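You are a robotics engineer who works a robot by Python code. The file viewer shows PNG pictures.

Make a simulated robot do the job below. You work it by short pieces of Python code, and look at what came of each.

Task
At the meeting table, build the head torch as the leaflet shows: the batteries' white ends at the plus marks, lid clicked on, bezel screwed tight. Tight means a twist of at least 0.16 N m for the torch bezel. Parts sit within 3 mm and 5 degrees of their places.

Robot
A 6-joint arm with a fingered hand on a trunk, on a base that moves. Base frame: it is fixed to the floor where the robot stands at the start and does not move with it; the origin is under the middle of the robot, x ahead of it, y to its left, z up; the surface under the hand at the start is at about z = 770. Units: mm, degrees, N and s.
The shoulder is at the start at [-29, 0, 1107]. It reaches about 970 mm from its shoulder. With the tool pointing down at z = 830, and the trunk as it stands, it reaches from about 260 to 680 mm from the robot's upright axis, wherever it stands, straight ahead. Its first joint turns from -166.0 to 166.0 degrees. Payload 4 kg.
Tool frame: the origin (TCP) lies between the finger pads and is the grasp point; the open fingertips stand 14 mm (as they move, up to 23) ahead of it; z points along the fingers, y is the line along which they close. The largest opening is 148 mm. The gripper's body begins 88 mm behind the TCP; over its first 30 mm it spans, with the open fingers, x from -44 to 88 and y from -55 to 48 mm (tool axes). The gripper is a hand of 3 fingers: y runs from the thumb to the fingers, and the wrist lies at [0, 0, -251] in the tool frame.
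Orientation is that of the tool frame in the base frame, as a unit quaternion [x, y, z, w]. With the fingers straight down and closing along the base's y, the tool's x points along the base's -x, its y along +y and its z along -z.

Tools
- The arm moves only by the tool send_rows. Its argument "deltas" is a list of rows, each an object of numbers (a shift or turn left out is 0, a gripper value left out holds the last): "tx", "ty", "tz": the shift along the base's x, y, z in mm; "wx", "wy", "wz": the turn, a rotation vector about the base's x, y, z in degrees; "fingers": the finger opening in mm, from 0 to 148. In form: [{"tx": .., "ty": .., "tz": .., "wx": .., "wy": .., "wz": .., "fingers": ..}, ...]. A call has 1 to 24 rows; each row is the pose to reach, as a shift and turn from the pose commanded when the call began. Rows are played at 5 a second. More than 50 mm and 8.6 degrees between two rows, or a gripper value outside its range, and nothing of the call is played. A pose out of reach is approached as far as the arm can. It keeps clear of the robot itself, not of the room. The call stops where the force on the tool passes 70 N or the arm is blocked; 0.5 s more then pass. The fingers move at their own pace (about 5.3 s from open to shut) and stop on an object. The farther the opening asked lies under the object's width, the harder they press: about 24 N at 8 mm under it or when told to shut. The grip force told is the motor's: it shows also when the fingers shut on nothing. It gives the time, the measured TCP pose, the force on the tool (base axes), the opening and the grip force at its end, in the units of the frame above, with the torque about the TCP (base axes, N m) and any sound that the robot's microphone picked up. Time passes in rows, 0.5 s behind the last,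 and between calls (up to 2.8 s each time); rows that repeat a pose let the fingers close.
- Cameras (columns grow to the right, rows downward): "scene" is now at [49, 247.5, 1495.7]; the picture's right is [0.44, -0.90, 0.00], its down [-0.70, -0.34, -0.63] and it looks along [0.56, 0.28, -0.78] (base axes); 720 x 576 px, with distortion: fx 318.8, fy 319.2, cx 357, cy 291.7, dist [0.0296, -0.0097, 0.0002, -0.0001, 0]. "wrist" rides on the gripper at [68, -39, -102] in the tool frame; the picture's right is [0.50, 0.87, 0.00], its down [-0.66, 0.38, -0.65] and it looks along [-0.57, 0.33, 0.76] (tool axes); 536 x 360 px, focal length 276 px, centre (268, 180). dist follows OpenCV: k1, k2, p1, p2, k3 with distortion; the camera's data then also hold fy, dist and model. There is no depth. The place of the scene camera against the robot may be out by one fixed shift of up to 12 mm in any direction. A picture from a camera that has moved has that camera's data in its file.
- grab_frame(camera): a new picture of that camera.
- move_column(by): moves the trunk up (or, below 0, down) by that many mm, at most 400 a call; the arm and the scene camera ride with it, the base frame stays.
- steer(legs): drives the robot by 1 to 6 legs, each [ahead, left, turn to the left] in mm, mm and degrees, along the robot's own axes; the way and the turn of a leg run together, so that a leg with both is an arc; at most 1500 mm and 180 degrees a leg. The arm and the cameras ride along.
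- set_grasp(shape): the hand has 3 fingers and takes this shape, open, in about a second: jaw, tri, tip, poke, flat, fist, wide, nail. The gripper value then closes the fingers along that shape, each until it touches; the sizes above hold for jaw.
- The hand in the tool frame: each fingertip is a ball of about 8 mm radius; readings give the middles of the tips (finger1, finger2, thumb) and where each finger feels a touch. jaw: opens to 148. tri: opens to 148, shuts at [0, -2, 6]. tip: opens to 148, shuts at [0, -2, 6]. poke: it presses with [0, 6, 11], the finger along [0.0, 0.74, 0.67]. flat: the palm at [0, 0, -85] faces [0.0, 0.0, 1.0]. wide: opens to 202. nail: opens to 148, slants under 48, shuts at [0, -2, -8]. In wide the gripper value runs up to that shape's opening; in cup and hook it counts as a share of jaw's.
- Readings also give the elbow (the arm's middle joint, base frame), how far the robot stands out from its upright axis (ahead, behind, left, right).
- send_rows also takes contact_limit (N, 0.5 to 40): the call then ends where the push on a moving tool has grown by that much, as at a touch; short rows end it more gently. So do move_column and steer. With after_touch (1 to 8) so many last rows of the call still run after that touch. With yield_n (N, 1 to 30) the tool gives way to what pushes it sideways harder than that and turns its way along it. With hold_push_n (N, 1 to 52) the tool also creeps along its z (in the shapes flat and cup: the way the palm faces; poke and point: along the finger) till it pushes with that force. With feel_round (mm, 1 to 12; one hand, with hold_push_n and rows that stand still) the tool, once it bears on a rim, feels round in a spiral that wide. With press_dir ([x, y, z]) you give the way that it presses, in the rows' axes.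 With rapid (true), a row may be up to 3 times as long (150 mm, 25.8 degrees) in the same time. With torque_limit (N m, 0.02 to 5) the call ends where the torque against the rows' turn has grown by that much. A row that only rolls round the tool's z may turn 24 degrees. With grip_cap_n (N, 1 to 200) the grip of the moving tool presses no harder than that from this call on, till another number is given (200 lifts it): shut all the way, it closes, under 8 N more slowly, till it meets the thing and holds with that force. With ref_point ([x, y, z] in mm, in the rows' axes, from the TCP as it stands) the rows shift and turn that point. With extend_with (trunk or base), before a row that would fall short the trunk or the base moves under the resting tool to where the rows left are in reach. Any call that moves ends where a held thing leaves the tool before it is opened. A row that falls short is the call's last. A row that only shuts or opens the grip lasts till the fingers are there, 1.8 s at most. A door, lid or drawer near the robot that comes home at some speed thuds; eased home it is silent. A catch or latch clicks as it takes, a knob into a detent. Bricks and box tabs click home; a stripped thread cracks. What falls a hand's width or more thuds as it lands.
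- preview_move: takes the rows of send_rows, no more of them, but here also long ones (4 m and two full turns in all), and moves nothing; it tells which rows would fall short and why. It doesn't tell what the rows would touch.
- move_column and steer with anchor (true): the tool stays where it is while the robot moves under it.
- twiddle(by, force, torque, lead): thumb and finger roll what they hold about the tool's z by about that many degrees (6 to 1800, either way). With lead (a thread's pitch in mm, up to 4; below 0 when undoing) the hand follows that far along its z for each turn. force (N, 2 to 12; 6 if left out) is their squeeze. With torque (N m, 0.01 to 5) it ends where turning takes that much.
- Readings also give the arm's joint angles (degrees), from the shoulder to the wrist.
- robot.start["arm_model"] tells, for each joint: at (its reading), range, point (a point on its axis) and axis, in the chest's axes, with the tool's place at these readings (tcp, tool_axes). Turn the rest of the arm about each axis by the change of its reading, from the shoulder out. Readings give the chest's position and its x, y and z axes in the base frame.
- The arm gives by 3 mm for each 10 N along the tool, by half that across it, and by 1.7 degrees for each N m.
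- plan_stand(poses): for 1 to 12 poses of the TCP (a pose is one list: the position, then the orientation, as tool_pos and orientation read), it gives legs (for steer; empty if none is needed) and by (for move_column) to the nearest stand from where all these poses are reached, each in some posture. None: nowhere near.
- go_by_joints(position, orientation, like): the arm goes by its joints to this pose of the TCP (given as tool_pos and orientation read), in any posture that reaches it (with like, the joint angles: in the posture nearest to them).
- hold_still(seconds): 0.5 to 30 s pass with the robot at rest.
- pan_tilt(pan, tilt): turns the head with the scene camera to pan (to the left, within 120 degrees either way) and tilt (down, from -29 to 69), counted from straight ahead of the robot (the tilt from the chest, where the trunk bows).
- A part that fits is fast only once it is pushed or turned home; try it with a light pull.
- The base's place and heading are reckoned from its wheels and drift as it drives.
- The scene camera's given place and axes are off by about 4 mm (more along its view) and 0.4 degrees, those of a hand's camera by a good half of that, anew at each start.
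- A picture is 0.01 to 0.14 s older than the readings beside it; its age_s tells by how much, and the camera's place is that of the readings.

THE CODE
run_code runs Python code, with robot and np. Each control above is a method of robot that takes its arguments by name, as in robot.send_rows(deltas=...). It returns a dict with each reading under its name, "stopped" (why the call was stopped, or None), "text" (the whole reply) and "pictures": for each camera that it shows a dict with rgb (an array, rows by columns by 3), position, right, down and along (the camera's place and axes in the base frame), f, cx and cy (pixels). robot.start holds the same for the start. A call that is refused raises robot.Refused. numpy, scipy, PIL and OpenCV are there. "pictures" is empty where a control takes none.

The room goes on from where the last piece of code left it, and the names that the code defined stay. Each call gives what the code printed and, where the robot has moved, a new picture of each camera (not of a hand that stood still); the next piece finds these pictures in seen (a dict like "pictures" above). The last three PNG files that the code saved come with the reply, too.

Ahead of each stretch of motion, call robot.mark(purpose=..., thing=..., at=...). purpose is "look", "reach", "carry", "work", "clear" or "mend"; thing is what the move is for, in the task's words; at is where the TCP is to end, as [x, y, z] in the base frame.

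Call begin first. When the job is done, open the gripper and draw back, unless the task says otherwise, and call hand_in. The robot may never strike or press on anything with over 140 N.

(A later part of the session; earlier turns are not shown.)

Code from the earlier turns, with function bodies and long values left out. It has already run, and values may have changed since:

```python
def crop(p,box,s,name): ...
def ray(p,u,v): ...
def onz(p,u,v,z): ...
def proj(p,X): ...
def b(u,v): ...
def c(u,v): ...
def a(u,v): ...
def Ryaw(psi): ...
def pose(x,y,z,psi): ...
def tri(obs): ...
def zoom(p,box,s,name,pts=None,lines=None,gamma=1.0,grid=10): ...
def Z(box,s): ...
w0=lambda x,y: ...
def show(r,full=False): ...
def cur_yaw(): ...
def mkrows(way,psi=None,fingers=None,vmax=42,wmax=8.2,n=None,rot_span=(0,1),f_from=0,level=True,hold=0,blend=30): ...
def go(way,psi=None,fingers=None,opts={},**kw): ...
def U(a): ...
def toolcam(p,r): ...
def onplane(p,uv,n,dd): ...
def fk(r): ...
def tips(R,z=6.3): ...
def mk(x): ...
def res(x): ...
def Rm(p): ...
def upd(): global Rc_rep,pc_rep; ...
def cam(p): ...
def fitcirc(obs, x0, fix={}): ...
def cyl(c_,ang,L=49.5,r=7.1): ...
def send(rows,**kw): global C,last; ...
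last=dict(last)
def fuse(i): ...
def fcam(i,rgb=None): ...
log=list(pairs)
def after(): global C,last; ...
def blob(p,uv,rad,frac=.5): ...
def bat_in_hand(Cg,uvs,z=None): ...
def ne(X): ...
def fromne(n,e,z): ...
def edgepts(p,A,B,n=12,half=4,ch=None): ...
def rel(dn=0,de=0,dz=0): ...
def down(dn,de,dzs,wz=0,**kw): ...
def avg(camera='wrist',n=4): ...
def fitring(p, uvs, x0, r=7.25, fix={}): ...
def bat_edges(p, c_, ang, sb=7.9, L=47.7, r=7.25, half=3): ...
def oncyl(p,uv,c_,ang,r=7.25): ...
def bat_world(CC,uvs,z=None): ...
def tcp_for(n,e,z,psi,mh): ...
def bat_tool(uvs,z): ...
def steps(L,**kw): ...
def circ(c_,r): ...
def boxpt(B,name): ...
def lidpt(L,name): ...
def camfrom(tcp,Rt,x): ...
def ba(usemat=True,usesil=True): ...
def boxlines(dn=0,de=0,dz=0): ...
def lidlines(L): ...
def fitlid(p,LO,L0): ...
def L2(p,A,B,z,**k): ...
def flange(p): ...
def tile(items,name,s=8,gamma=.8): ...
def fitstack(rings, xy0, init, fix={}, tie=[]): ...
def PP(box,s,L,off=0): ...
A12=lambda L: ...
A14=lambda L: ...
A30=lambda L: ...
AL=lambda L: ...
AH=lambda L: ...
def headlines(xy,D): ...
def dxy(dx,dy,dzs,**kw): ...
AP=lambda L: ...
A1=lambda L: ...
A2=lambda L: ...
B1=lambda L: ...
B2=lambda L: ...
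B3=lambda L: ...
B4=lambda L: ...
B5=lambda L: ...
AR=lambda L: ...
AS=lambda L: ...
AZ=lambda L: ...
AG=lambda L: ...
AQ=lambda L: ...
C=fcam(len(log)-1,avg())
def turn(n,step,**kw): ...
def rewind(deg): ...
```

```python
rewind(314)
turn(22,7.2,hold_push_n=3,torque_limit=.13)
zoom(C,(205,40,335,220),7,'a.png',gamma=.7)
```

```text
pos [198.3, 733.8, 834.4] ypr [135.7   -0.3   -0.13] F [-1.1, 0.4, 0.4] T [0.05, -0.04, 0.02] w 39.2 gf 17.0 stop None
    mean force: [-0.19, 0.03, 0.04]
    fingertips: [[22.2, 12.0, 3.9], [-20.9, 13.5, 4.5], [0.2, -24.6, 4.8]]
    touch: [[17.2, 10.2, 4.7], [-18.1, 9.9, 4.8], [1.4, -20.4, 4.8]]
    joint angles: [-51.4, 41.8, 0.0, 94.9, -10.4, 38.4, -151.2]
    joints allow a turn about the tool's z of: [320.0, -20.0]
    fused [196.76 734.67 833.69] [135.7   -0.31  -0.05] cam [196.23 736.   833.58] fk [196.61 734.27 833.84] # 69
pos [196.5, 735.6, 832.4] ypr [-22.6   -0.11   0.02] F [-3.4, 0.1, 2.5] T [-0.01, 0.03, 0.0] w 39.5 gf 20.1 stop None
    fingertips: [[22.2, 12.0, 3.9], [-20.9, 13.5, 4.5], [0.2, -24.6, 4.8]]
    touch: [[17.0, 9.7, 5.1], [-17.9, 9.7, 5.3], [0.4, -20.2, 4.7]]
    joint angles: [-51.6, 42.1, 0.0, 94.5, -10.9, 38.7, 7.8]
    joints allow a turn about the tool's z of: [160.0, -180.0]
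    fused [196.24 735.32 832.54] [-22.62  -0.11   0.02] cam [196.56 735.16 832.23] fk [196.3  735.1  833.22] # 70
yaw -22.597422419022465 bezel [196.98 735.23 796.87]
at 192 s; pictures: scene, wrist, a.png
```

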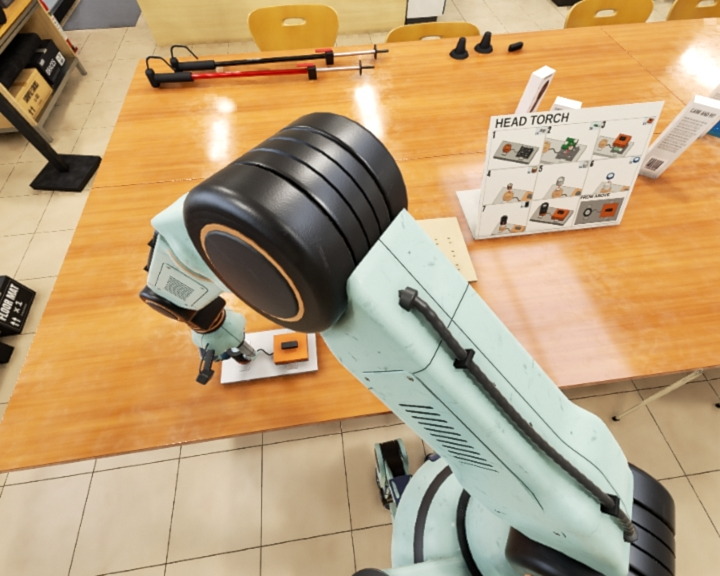

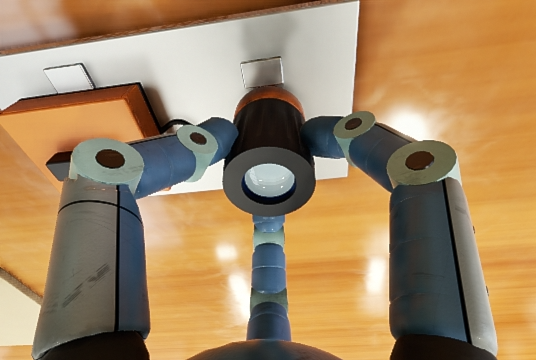

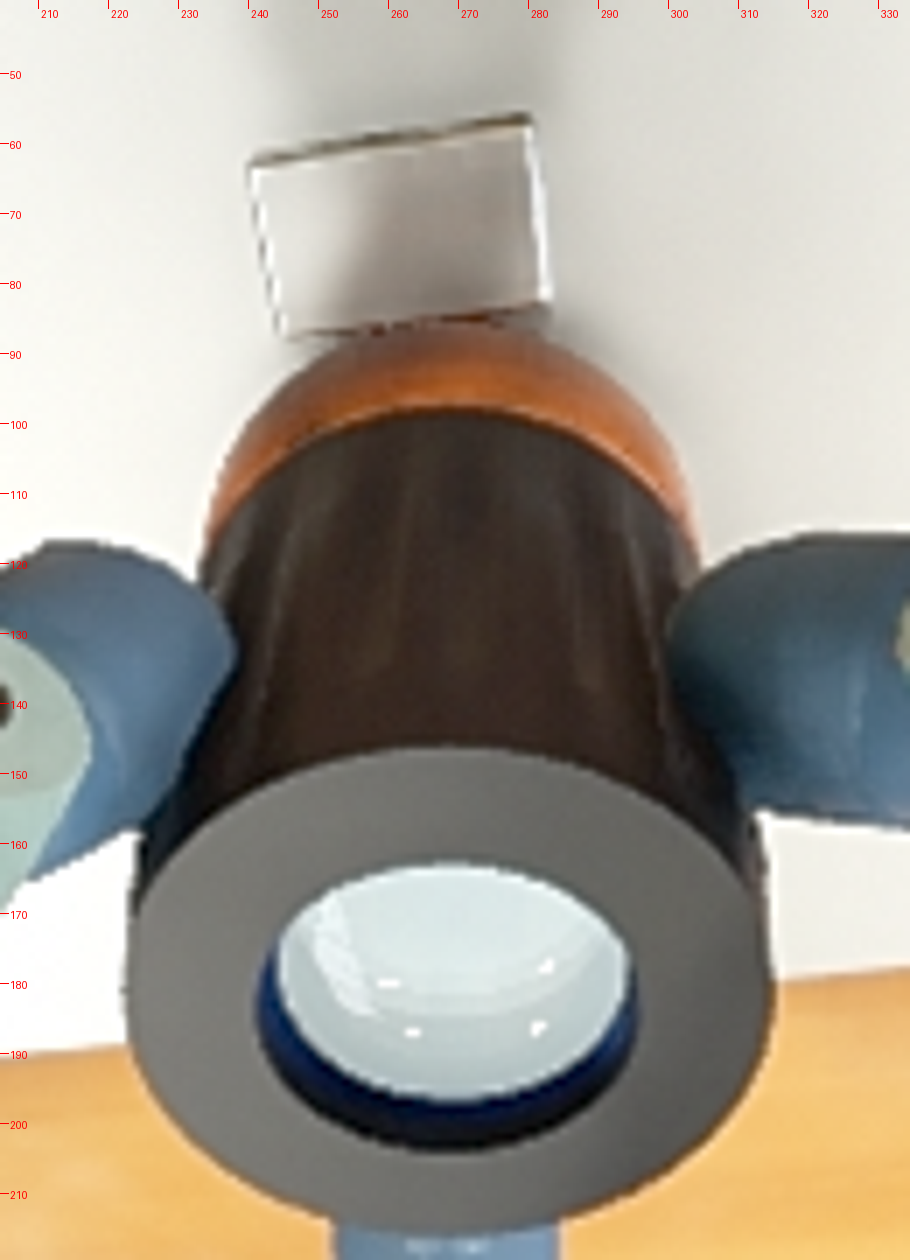

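```python
turn(24,6.2,hold_push_n=3,torque_limit=.13)
zoom(C,(205,40,335,220),7,'a.png',gamma=.7)
```

```text
pos [197.4, 733.7, 832.5] ypr [-171.74   -0.33   -0.14] F [-0.4, 1.0, 2.7] T [0.0, 0.05, 0.02] w 39.4 gf 20.0 stop None
    fingertips: [[22.2, 12.0, 3.9], [-20.9, 13.5, 4.5], [0.2, -24.6, 4.8]]
    touch: [[16.7, 9.3, 5.4], [-18.5, 9.4, 4.0], [-0.7, -19.8, 5.1]]
    joint angles: [-51.3, 42.2, 0.0, 94.5, -10.1, 38.5, 156.0]
    joints allow a turn about the tool's z of: [10.0, -320.0]
    fused [197.   734.97 831.64] [-171.77   -0.31   -0.12] cam [197.23 735.99 831.26] fk [197.03 734.92 831.83] # 71
yaw -171.7385163574848 bezel [196.19 734.75 795.97]
at 197 s; pictures: scene, wrist, a.png
```

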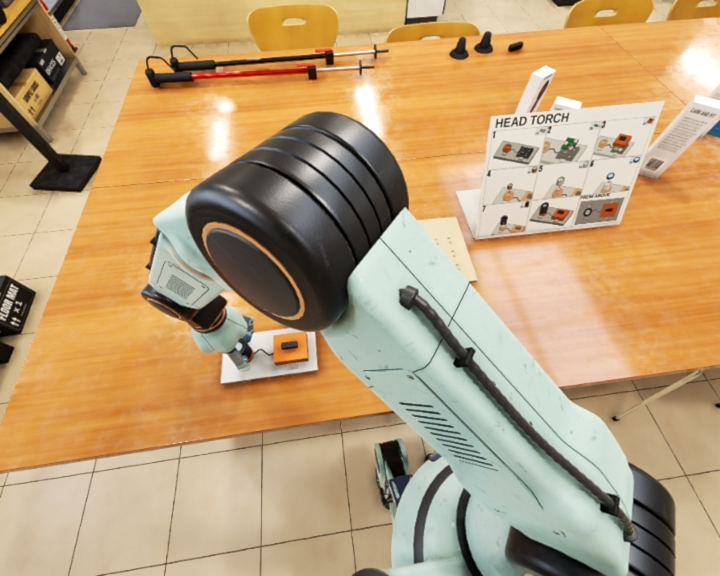

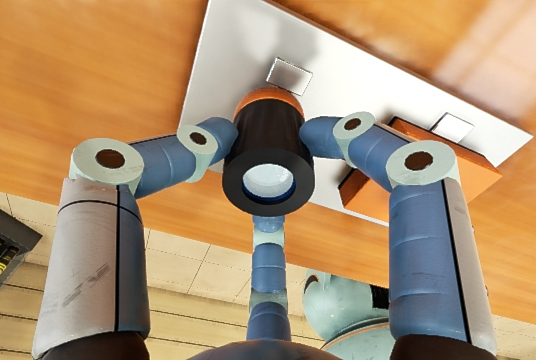

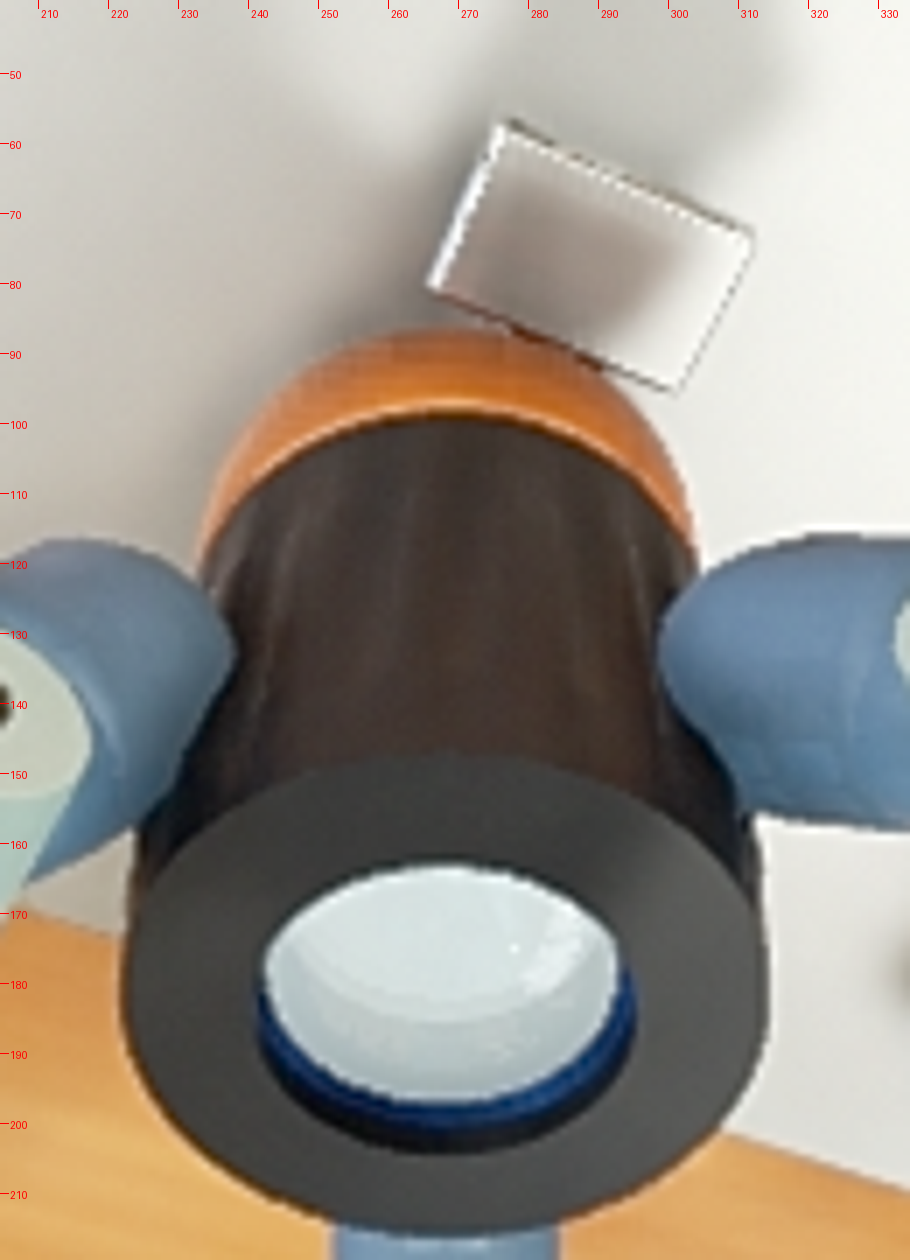

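```python
def col_edge(p,v0,half=2.5,ch=None,u=268.6):
    return edgepts(p,(u-1,v0),(u+1,v0),n=3,half=half,ch=ch).mean(0)
def gapm(i,vb,vz,vl,vi):
    p=fcam(i);f=lambda y:40+y/7-.5
    eb=col_edge(p,f(vb),ch=2,u=258);ez=col_edge(p,f(vz),ch=0);el=col_edge(p,f(vl),ch=1);ei=col_edge(p,f(vi),ch=1)
    ax=-(p['Rt']@np.array([.866,-.5,0]));ax[2]=0;ax/=np.linalg.norm(ax)
    rr=lambda uv,z:(onz(p,*uv,z)-p['tcp'])@ax
    from scipy.optimize import brentq
    c_l=rr(el,840.3)-11.1   # axis by the lens
    zt=brentq(lambda z:rr(ei,z)+12.1-c_l,800,900);zb=brentq(lambda z:rr(ez,z)+20.35-c_l,760,900)
    print(i,eb,ez,el,ei,'axis',round(c_l,2),'top',round(zt,2),'bottom',round(zb,2),'gap px',round(ez[1]-eb[1],2))
for a_ in [(65,305,386,1046,830),(68,325,400,1076,850),(71,338,409,1103,866),(64,305,385,1045,832),(67,322,398,1070,845),(70,332,405,1100,864)]: gapm(*a_)
```

```text
65 [258.    83.42] [268.6   94.57] [268.6  188.65] [268.6  158.33] axis -0.25 top 847.0 bottom 804.14 gap px 11.14
68 [258.    86.24] [268.6   96.64] [268.6  192.78] [268.6 161.3] axis 0.39 top 845.97 bottom 802.94 gap px 10.4
71 [258.    88.07] [268.6   97.86] [268.6  196.76] [268.6  163.35] axis -0.25 top 844.8 bottom 802.42 gap px 9.79
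64 [258.    81.44] [268.6   94.54] [268.6  188.65] [268.6 158.7] axis 0.51 top 846.96 bottom 803.36 gap px 13.1
67 [258.    84.46] [268.6   96.34] [268.6  191.77] [268.6  160.46] axis 0.24 top 846.26 bottom 803.31 gap px 11.88
70 [258.   85.7] [268.6   97.52] [268.6  196.55] [268.6  163.24] axis 0.51 top 844.71 bottom 801.2 gap px 11.82
at 197 s; pictures: none, as the robot has not moved
```

```python
def rewind(deg,up=2.5):
    n=int(np.ceil(deg/23));rows=[dict(tz=1,fingers=56),dict(tz=up)]+[dict(tz=up,wz=deg*(i+1)/n) for i in range(n)]
    rows+=[dict(tz=up,wz=deg),dict(tz=up,wz=deg),dict(tz=up,wz=deg,fingers=28),dict(tz=up,wz=deg)]
    send(rows,grip_cap_n=20)
rewind(312)
turn(22,7.2,hold_push_n=3,torque_limit=.13)
zoom(C,(205,40,335,220),7,'a.png',gamma=.7)
```

```text
pos [197.5, 734.6, 832.7] ypr [140.48  -0.18   0.19] F [-0.7, 1.1, -0.7] T [0.02, 0.02, -0.04] w 34.7 gf 14.2 stop None
    mean force: [-0.19, 0.61, 0.17]
    fingertips: [[22.3, 13.0, 6.2], [-22.9, 13.2, 6.4], [0.2, -25.0, 5.7]]
    touch: [[17.9, 10.8, 6.0], [-17.4, 10.5, 5.7], [-0.9, -19.9, 5.9]]
    joint angles: [-51.3, 41.9, 0.0, 94.7, -10.2, 38.5, -156.2]
    joints allow a turn about the tool's z of: [330.0, -10.0]
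    fused [197.02 734.71 832.96] [140.49  -0.22   0.16] cam [196.47 734.62 832.6 ] fk [197.38 734.64 833.71] # 72
pos [197.1, 734.5, 831.8] ypr [-6.77 -0.25 -0.33] F [-2.2, 0.8, -0.1] T [0.01, 0.05, 0.09] w 35.0 gf 19.9 stop stopped in row 22: the torque grew by the amount asked; the commanded pose is now the measured one
    fingertips: [[21.7, 12.3, 5.3], [-21.5, 12.8, 6.1], [0.2, -25.0, 5.7]]
    touch: [[18.3, 9.5, 5.4], [-18.1, 11.0, 6.2], [0.1, -20.2, 5.6]]
    joint angles: [-51.6, 42.1, 0.0, 94.6, -11.1, 38.7, -7.9]
    joints allow a turn about the tool's z of: [180.0, -160.0]
    stopped in row 22: the torque grew by the amount asked; the commanded pose is now the measured one
    fused [196.36 734.59 832.16] [-6.76 -0.18 -0.3 ] cam [195.96 734.78 832.53] fk [196.52 734.37 832.62] # 73
yaw -6.765858353462091 bezel [197.11 734.49 796.49]
at 207 s; pictures: scene, wrist, a.png
```

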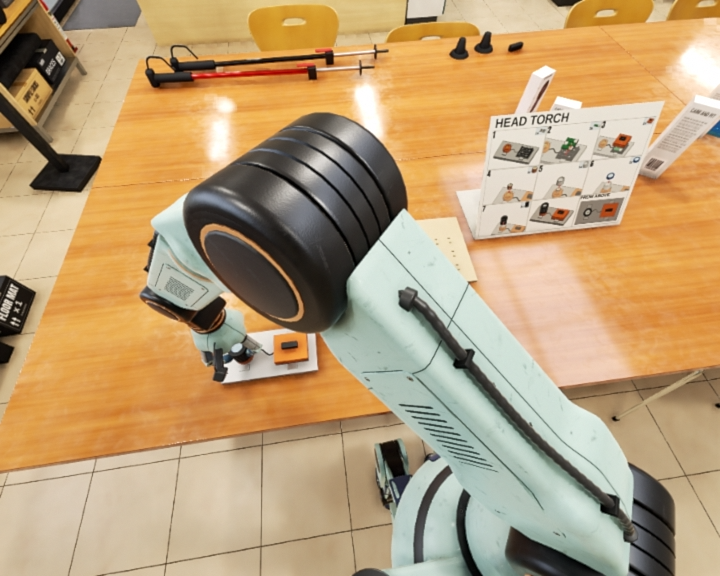

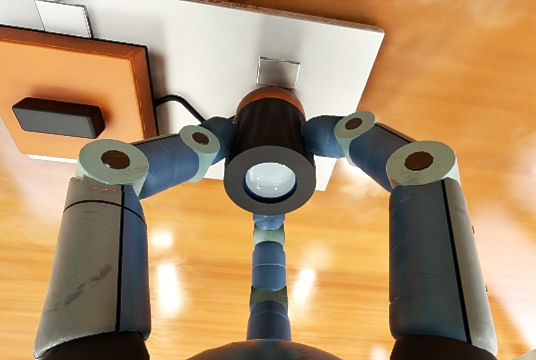

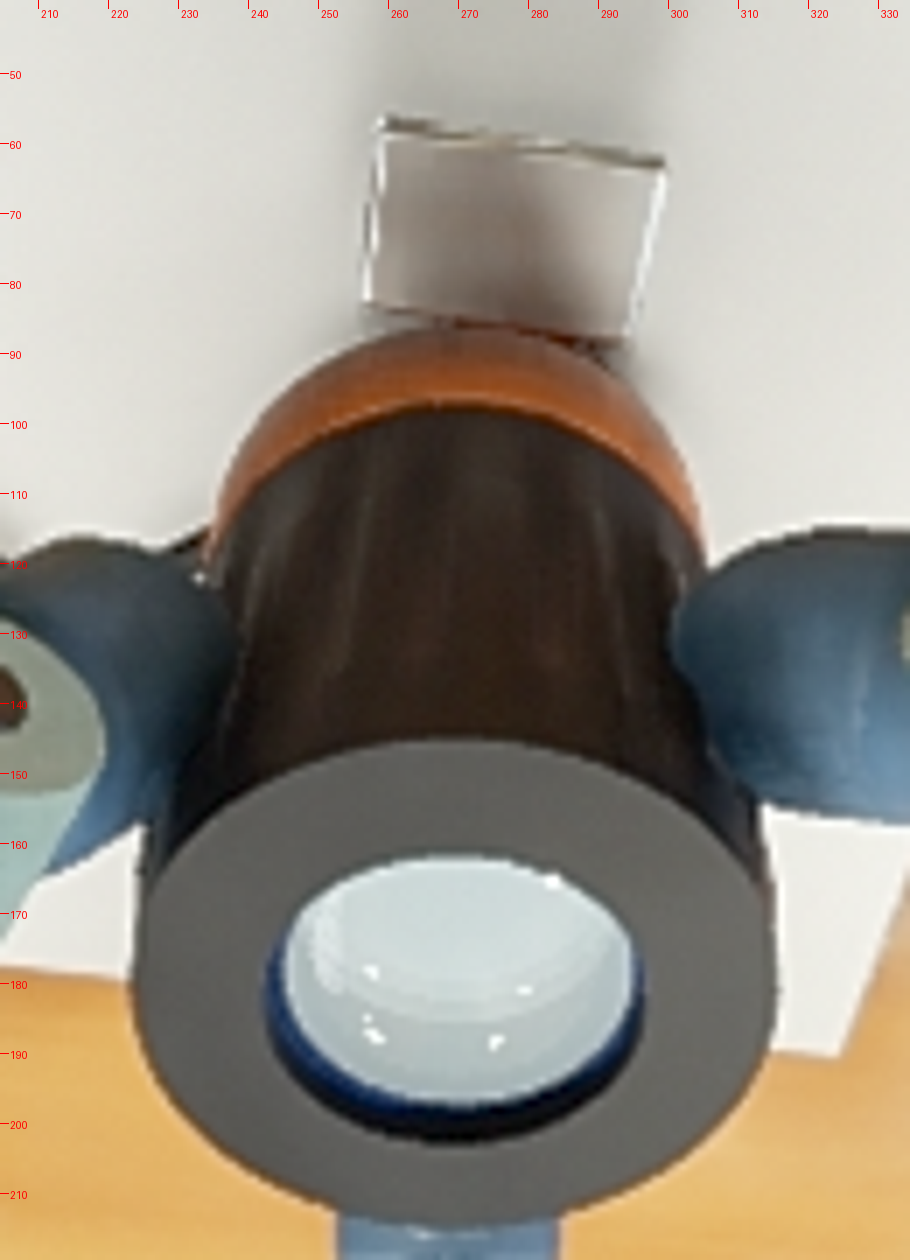

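```python
for k in range(6):
    send([dict(wz=-1,tz=-.15),dict(wz=-2,tz=-.15),dict(wz=-3,tz=-.15)],torque_limit=.2)
    tz_=last['ft_torque'][2];print('yaw',cur_yaw(),'Tz',tz_)
    if tz_>=.21 or last['stopped'] or 'heard' in last['text']: break
zoom(C,(205,40,335,220),7,'a.png',gamma=.7)
```

```text
pos [197.5, 734.6, 831.7] ypr [-9.64 -0.14 -0.33] F [-2.3, -0.2, 2.4] T [0.0, 0.02, 0.24] w 35.0 gf 19.8 stop None
    fingertips: [[23.5, 12.1, 5.5], [-20.6, 13.6, 6.3], [0.2, -25.0, 5.7]]
    touch: [[19.4, 8.8, 4.2], [-17.0, 10.7, 5.9], [0.0, -19.8, 6.2]]
    joint angles: [-51.5, 42.2, 0.0, 94.4, -10.9, 38.8, -5.2]
    joints allow a turn about the tool's z of: [170.0, -160.0]
    fused [197.05 734.78 831.93] [-9.7  -0.09 -0.28] cam [197.05 734.86 831.79] fk [197.13 734.67 832.59] # 74
yaw -9.641116085365487 Tz 0.24
at 208 s; pictures: scene, wrist, a.png
```

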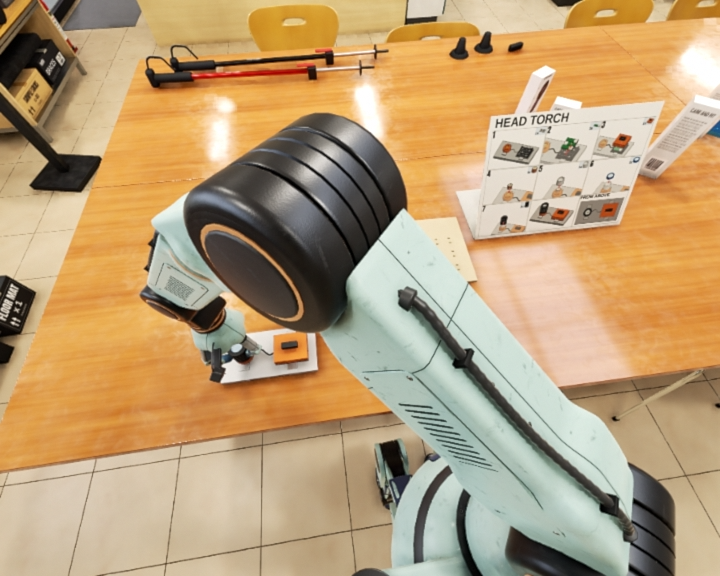

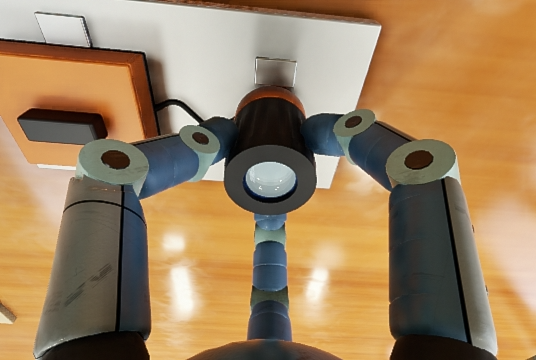

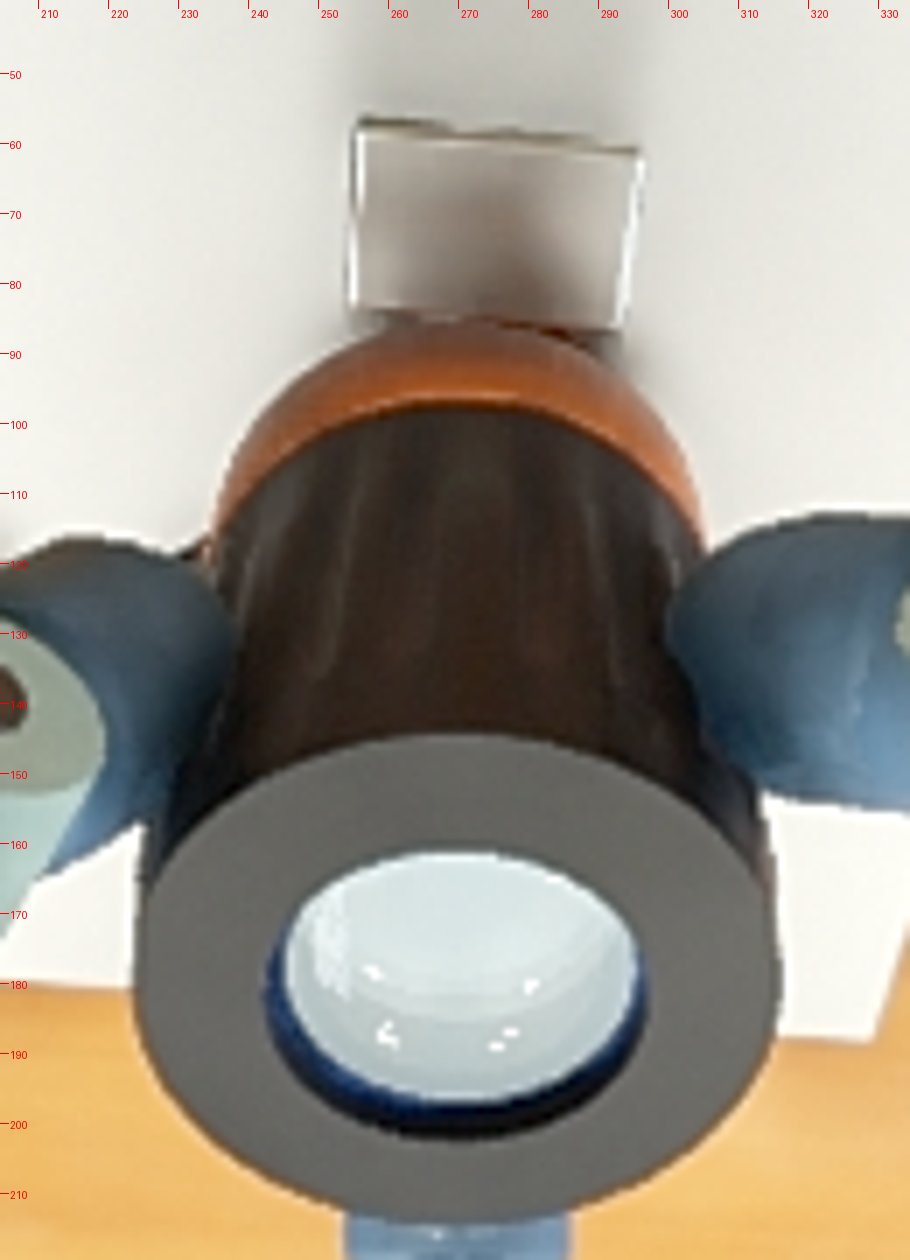

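```python
T=[]
for k in range(4):
    h=robot.hold_still(seconds=.5);T.append(h['ft_torque'][2])
    if 'heard' in h['text']: print(h['text'])
print(T,np.mean(T));print(h['text'])
```

```text
[0.23, 0.15, 0.22, 0.2] 0.2
t: 209.7
tool_pos: [197.5, 734.7, 831.6]
orientation: [0.084, 0.996, -0.003, 0.001]
ft_force: [-3.5, -0.3, 2.3]
mean force: [-3.1, -0.54, 2.33]
ft_torque: [0.0, 0.0, 0.2]
grip_width: 35.3
grip_force: 19.7
shape: jaw
fingertips: [[23.5, 12.1, 5.5], [-20.6, 13.6, 6.3], [0.2, -25.0, 5.7]]
touch: [[18.5, 9.6, 4.5], [-16.8, 10.8, 5.3], [0.0, -20.3, 5.6]]
joint angles: [-51.5, 42.2, 0.0, 94.4, -10.9, 38.8, -5.2]
elbow: [128.0, 501.2, 1332.7]
trunk travel left (down, up): [-258.0, 59.0]
robot x, y, heading: [11.0, 243.5, 15.3]
stands out: [375.0, 289.0, 486.0, 260.0]
chest position: [-46.5, 227.2, 1111.3]
chest axes: [[0.9539, 0.2611, -0.1479], [-0.264, 0.9645, 0.0001], [0.1427, 0.039, 0.989]]
head pan, tilt: [-8.0, 60.1]
at 210 s; pictures: scene, wrist
```

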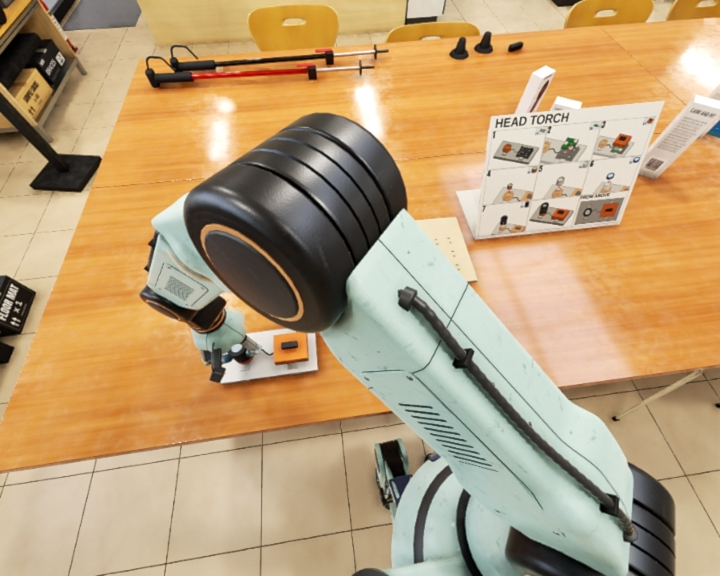

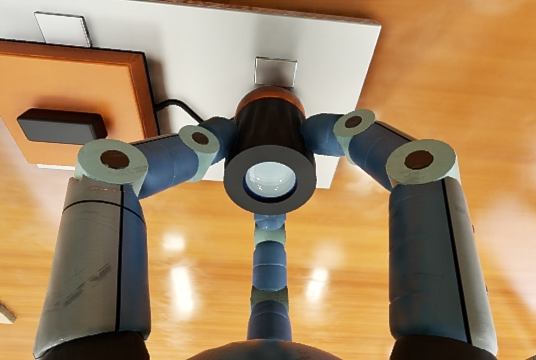

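```python
send([dict(wz=-.6),dict(wz=-1.2)],torque_limit=.15)
T=[last['ft_torque'][2]]+[robot.hold_still(seconds=.5)['ft_torque'][2] for k in range(2)];print(T,np.mean(T))
assert 'heard' not in last['text'] and np.mean(T)>.2
robot.mark(purpose='clear',thing='head torch',at=[300,600,960])
send([dict(fingers=54),dict(tz=1,fingers=70),dict(tz=7),dict(tz=20),dict(tz=36),dict(tz=50)])
CF=fcam(len(log)-1,avg())
zoom(CF,(0,0,400,200),3,'a.png',gamma=.8,grid=20)
zoom(CF,(215,45,325,175),8,'b.png',gamma=.7,lines=[circ([196.6,735,799],20.5),circ([196.6,735,843.5],20.4)])
p=np.array(last['tool_pos'])
rows=mkrows([[p[0],p[1],915],[330,540,975]],None,110,vmax=38,level=False)
pv=robot.preview_move(deltas=rows)['text'];print(pv)
if pv.startswith('every'): send(rows)
SF=dict(robot.grab_frame(camera='scene')['pictures']['scene']);SF['rgb']=avg('scene')
zoom(SF,(210,315,330,395),9,'c.png')
```

```text
pos [197.2, 734.6, 831.6] ypr [-10.67  -0.14  -0.22] F [-1.3, 0.3, 3.8] T [0.01, 0.03, 0.22] w 35.3 gf 19.9 stop None
    fingertips: [[23.5, 12.1, 5.5], [-21.6, 13.6, 6.7], [-0.1, -24.7, 4.6]]
    touch: [[17.9, 9.3, 4.8], [-16.8, 10.9, 6.1], [0.0, -19.6, 4.3]]
    joint angles: [-51.5, 42.2, 0.0, 94.5, -10.9, 38.7, -4.3]
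    joints allow a turn about the tool's z of: [170.0, -170.0]
    fused [197.03 734.73 831.73] [-10.67  -0.12  -0.18] cam [197.28 735.48 832.  ] fk [197.12 734.24 832.13] # 75
[0.22, 0.25, 0.25] 0.24
pos [196.5, 734.9, 879.4] ypr [-11.02  -0.15  -0.33] F [0.1, -0.1, 0.1] T [-0.03, 0.0, 0.0] w 70.0 gf 0.0 stop None
    fingertips: [[37.7, 20.9, 6.0], [-37.1, 20.7, 5.7], [0.6, -42.8, 6.1]]
    joint angles: [-52.3, 37.1, 0.0, 94.5, -9.9, 43.9, -4.4]
    joints allow a turn about the tool's z of: [170.0, -160.0]
    fused [195.52 735.05 880.46] [-11.08  -0.11  -0.32] cam [195.49 735.28 881.32] fk [195.31 734.82 881.03] # 76
every row is in reach
fingertips at the last pose, as now bent (base frame): [[299.0, 567.0, 969.0], [372.0, 553.0, 969.0], [323.0, 497.0, 970.0]]
pos [329.6, 540.5, 974.9] ypr [-11.02  -0.02  -0.23] F [0.9, -0.5, 1.0] T [0.0, 0.02, 0.02] w 109.0 gf 0.0 stop None
    fingertips: [[54.1, 31.3, 6.1], [-53.5, 31.4, 5.5], [-0.2, -62.4, 6.8]]
    joint angles: [-27.3, 16.1, 0.0, 109.4, -5.4, 47.2, -33.0]
    joints allow a turn about the tool's z of: [200.0, -140.0]
    fused [329.92 540.46 974.89] [-11.05  -0.    -0.21] cam [330.15 540.04 975.3 ] fk [330.32 540.73 975.18] # 77
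at 217 s; pictures: scene, wrist, a.png, b.png, c.png
```

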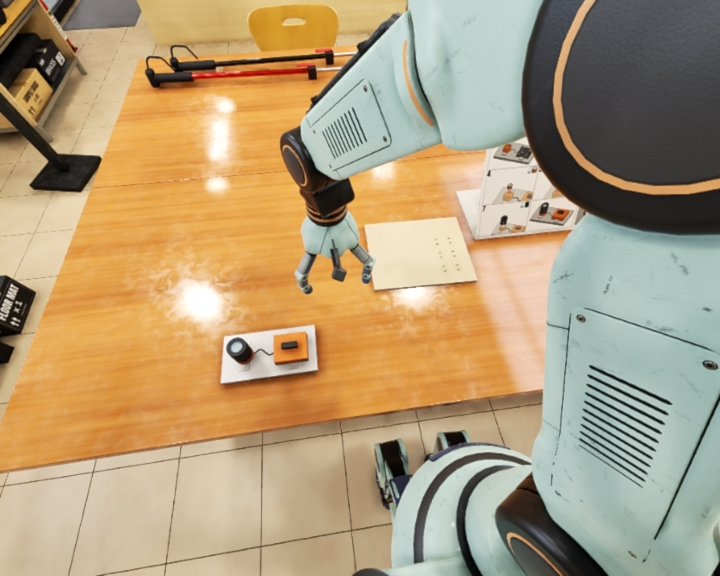

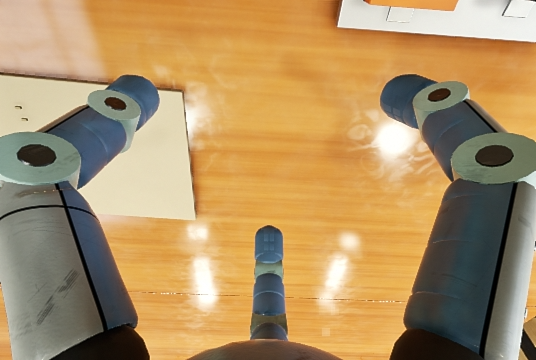

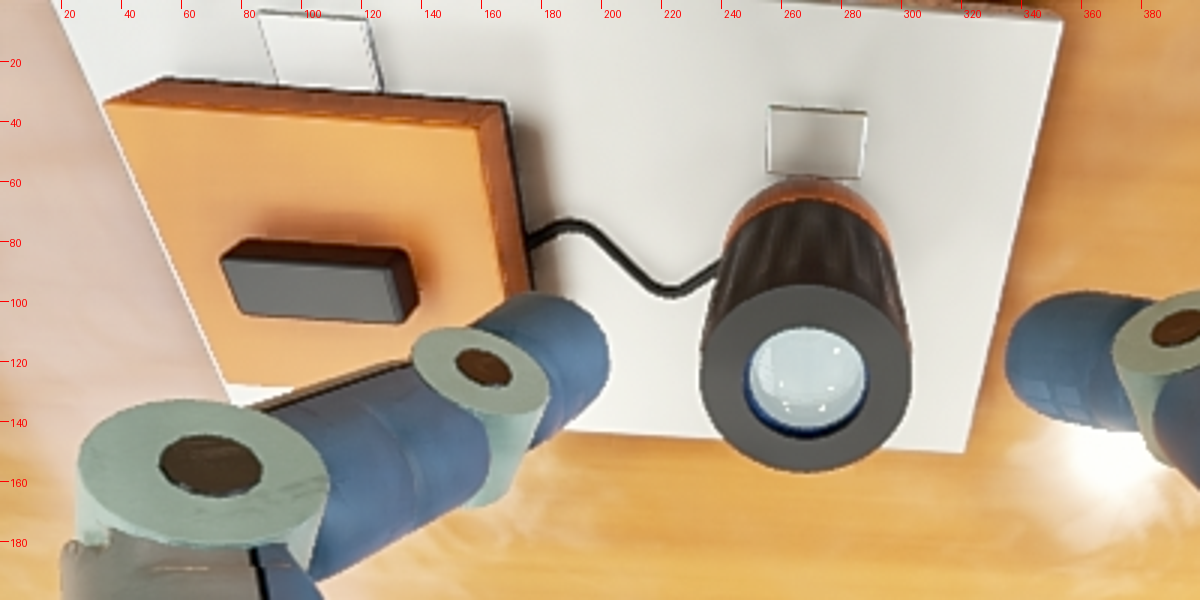

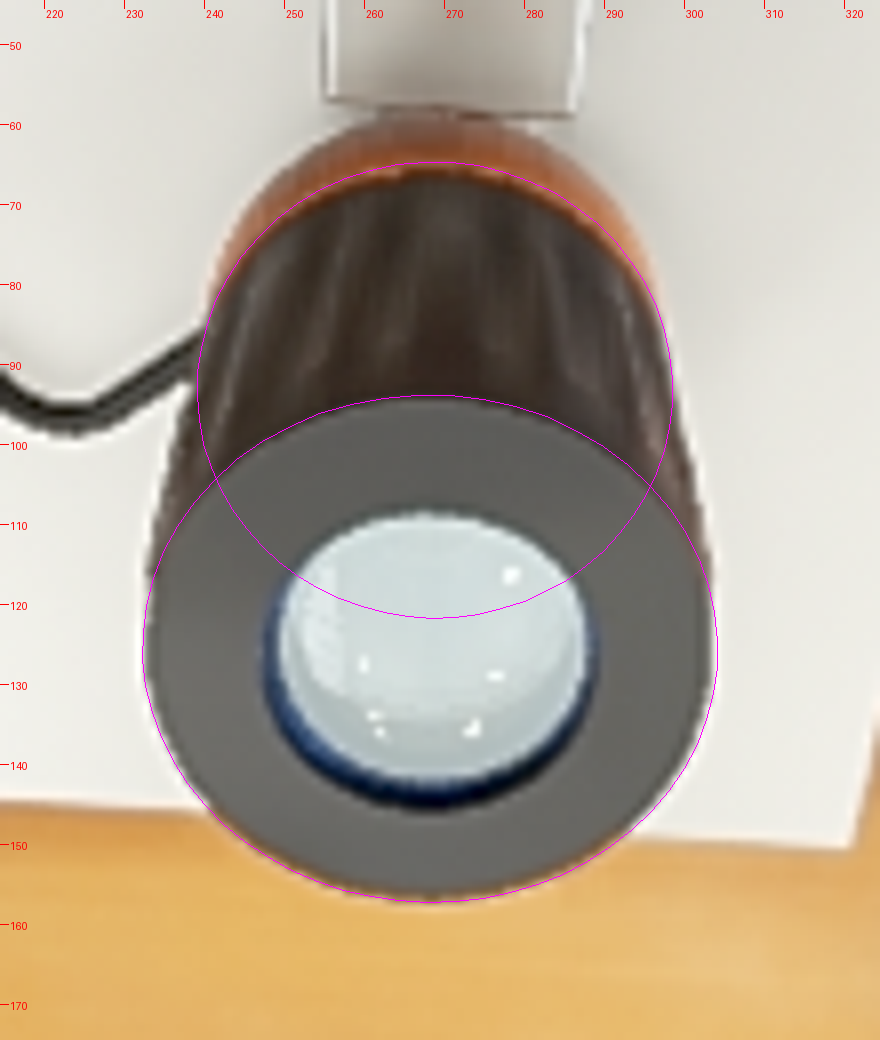

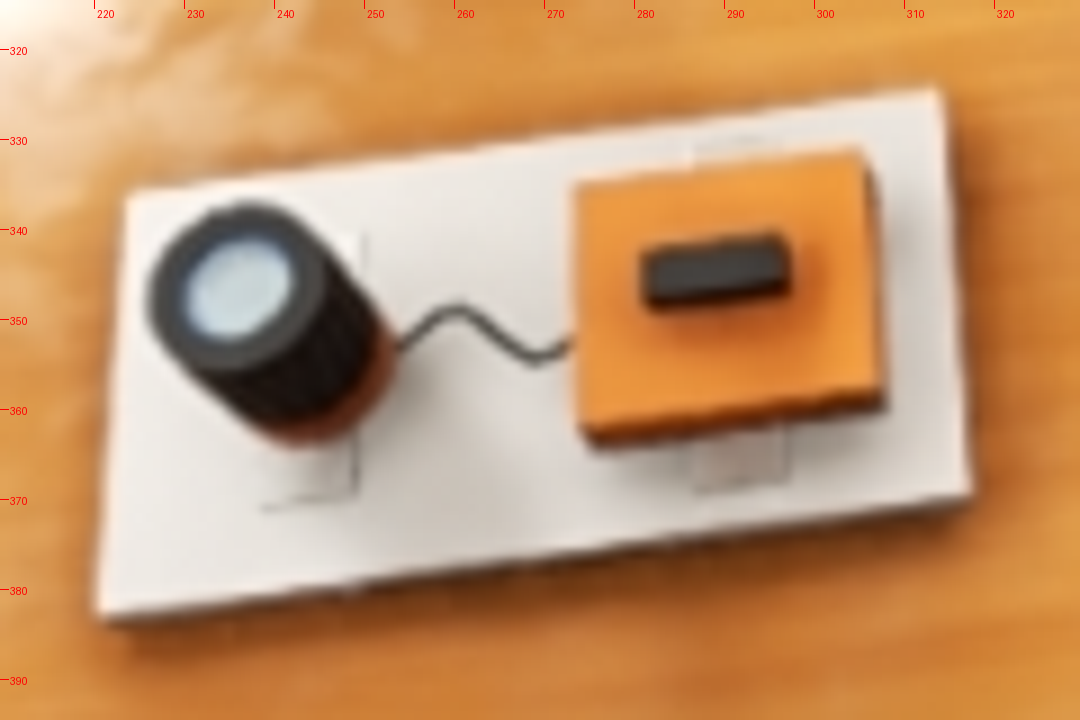

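Request:
hand_in()

```text
Handed in.
```

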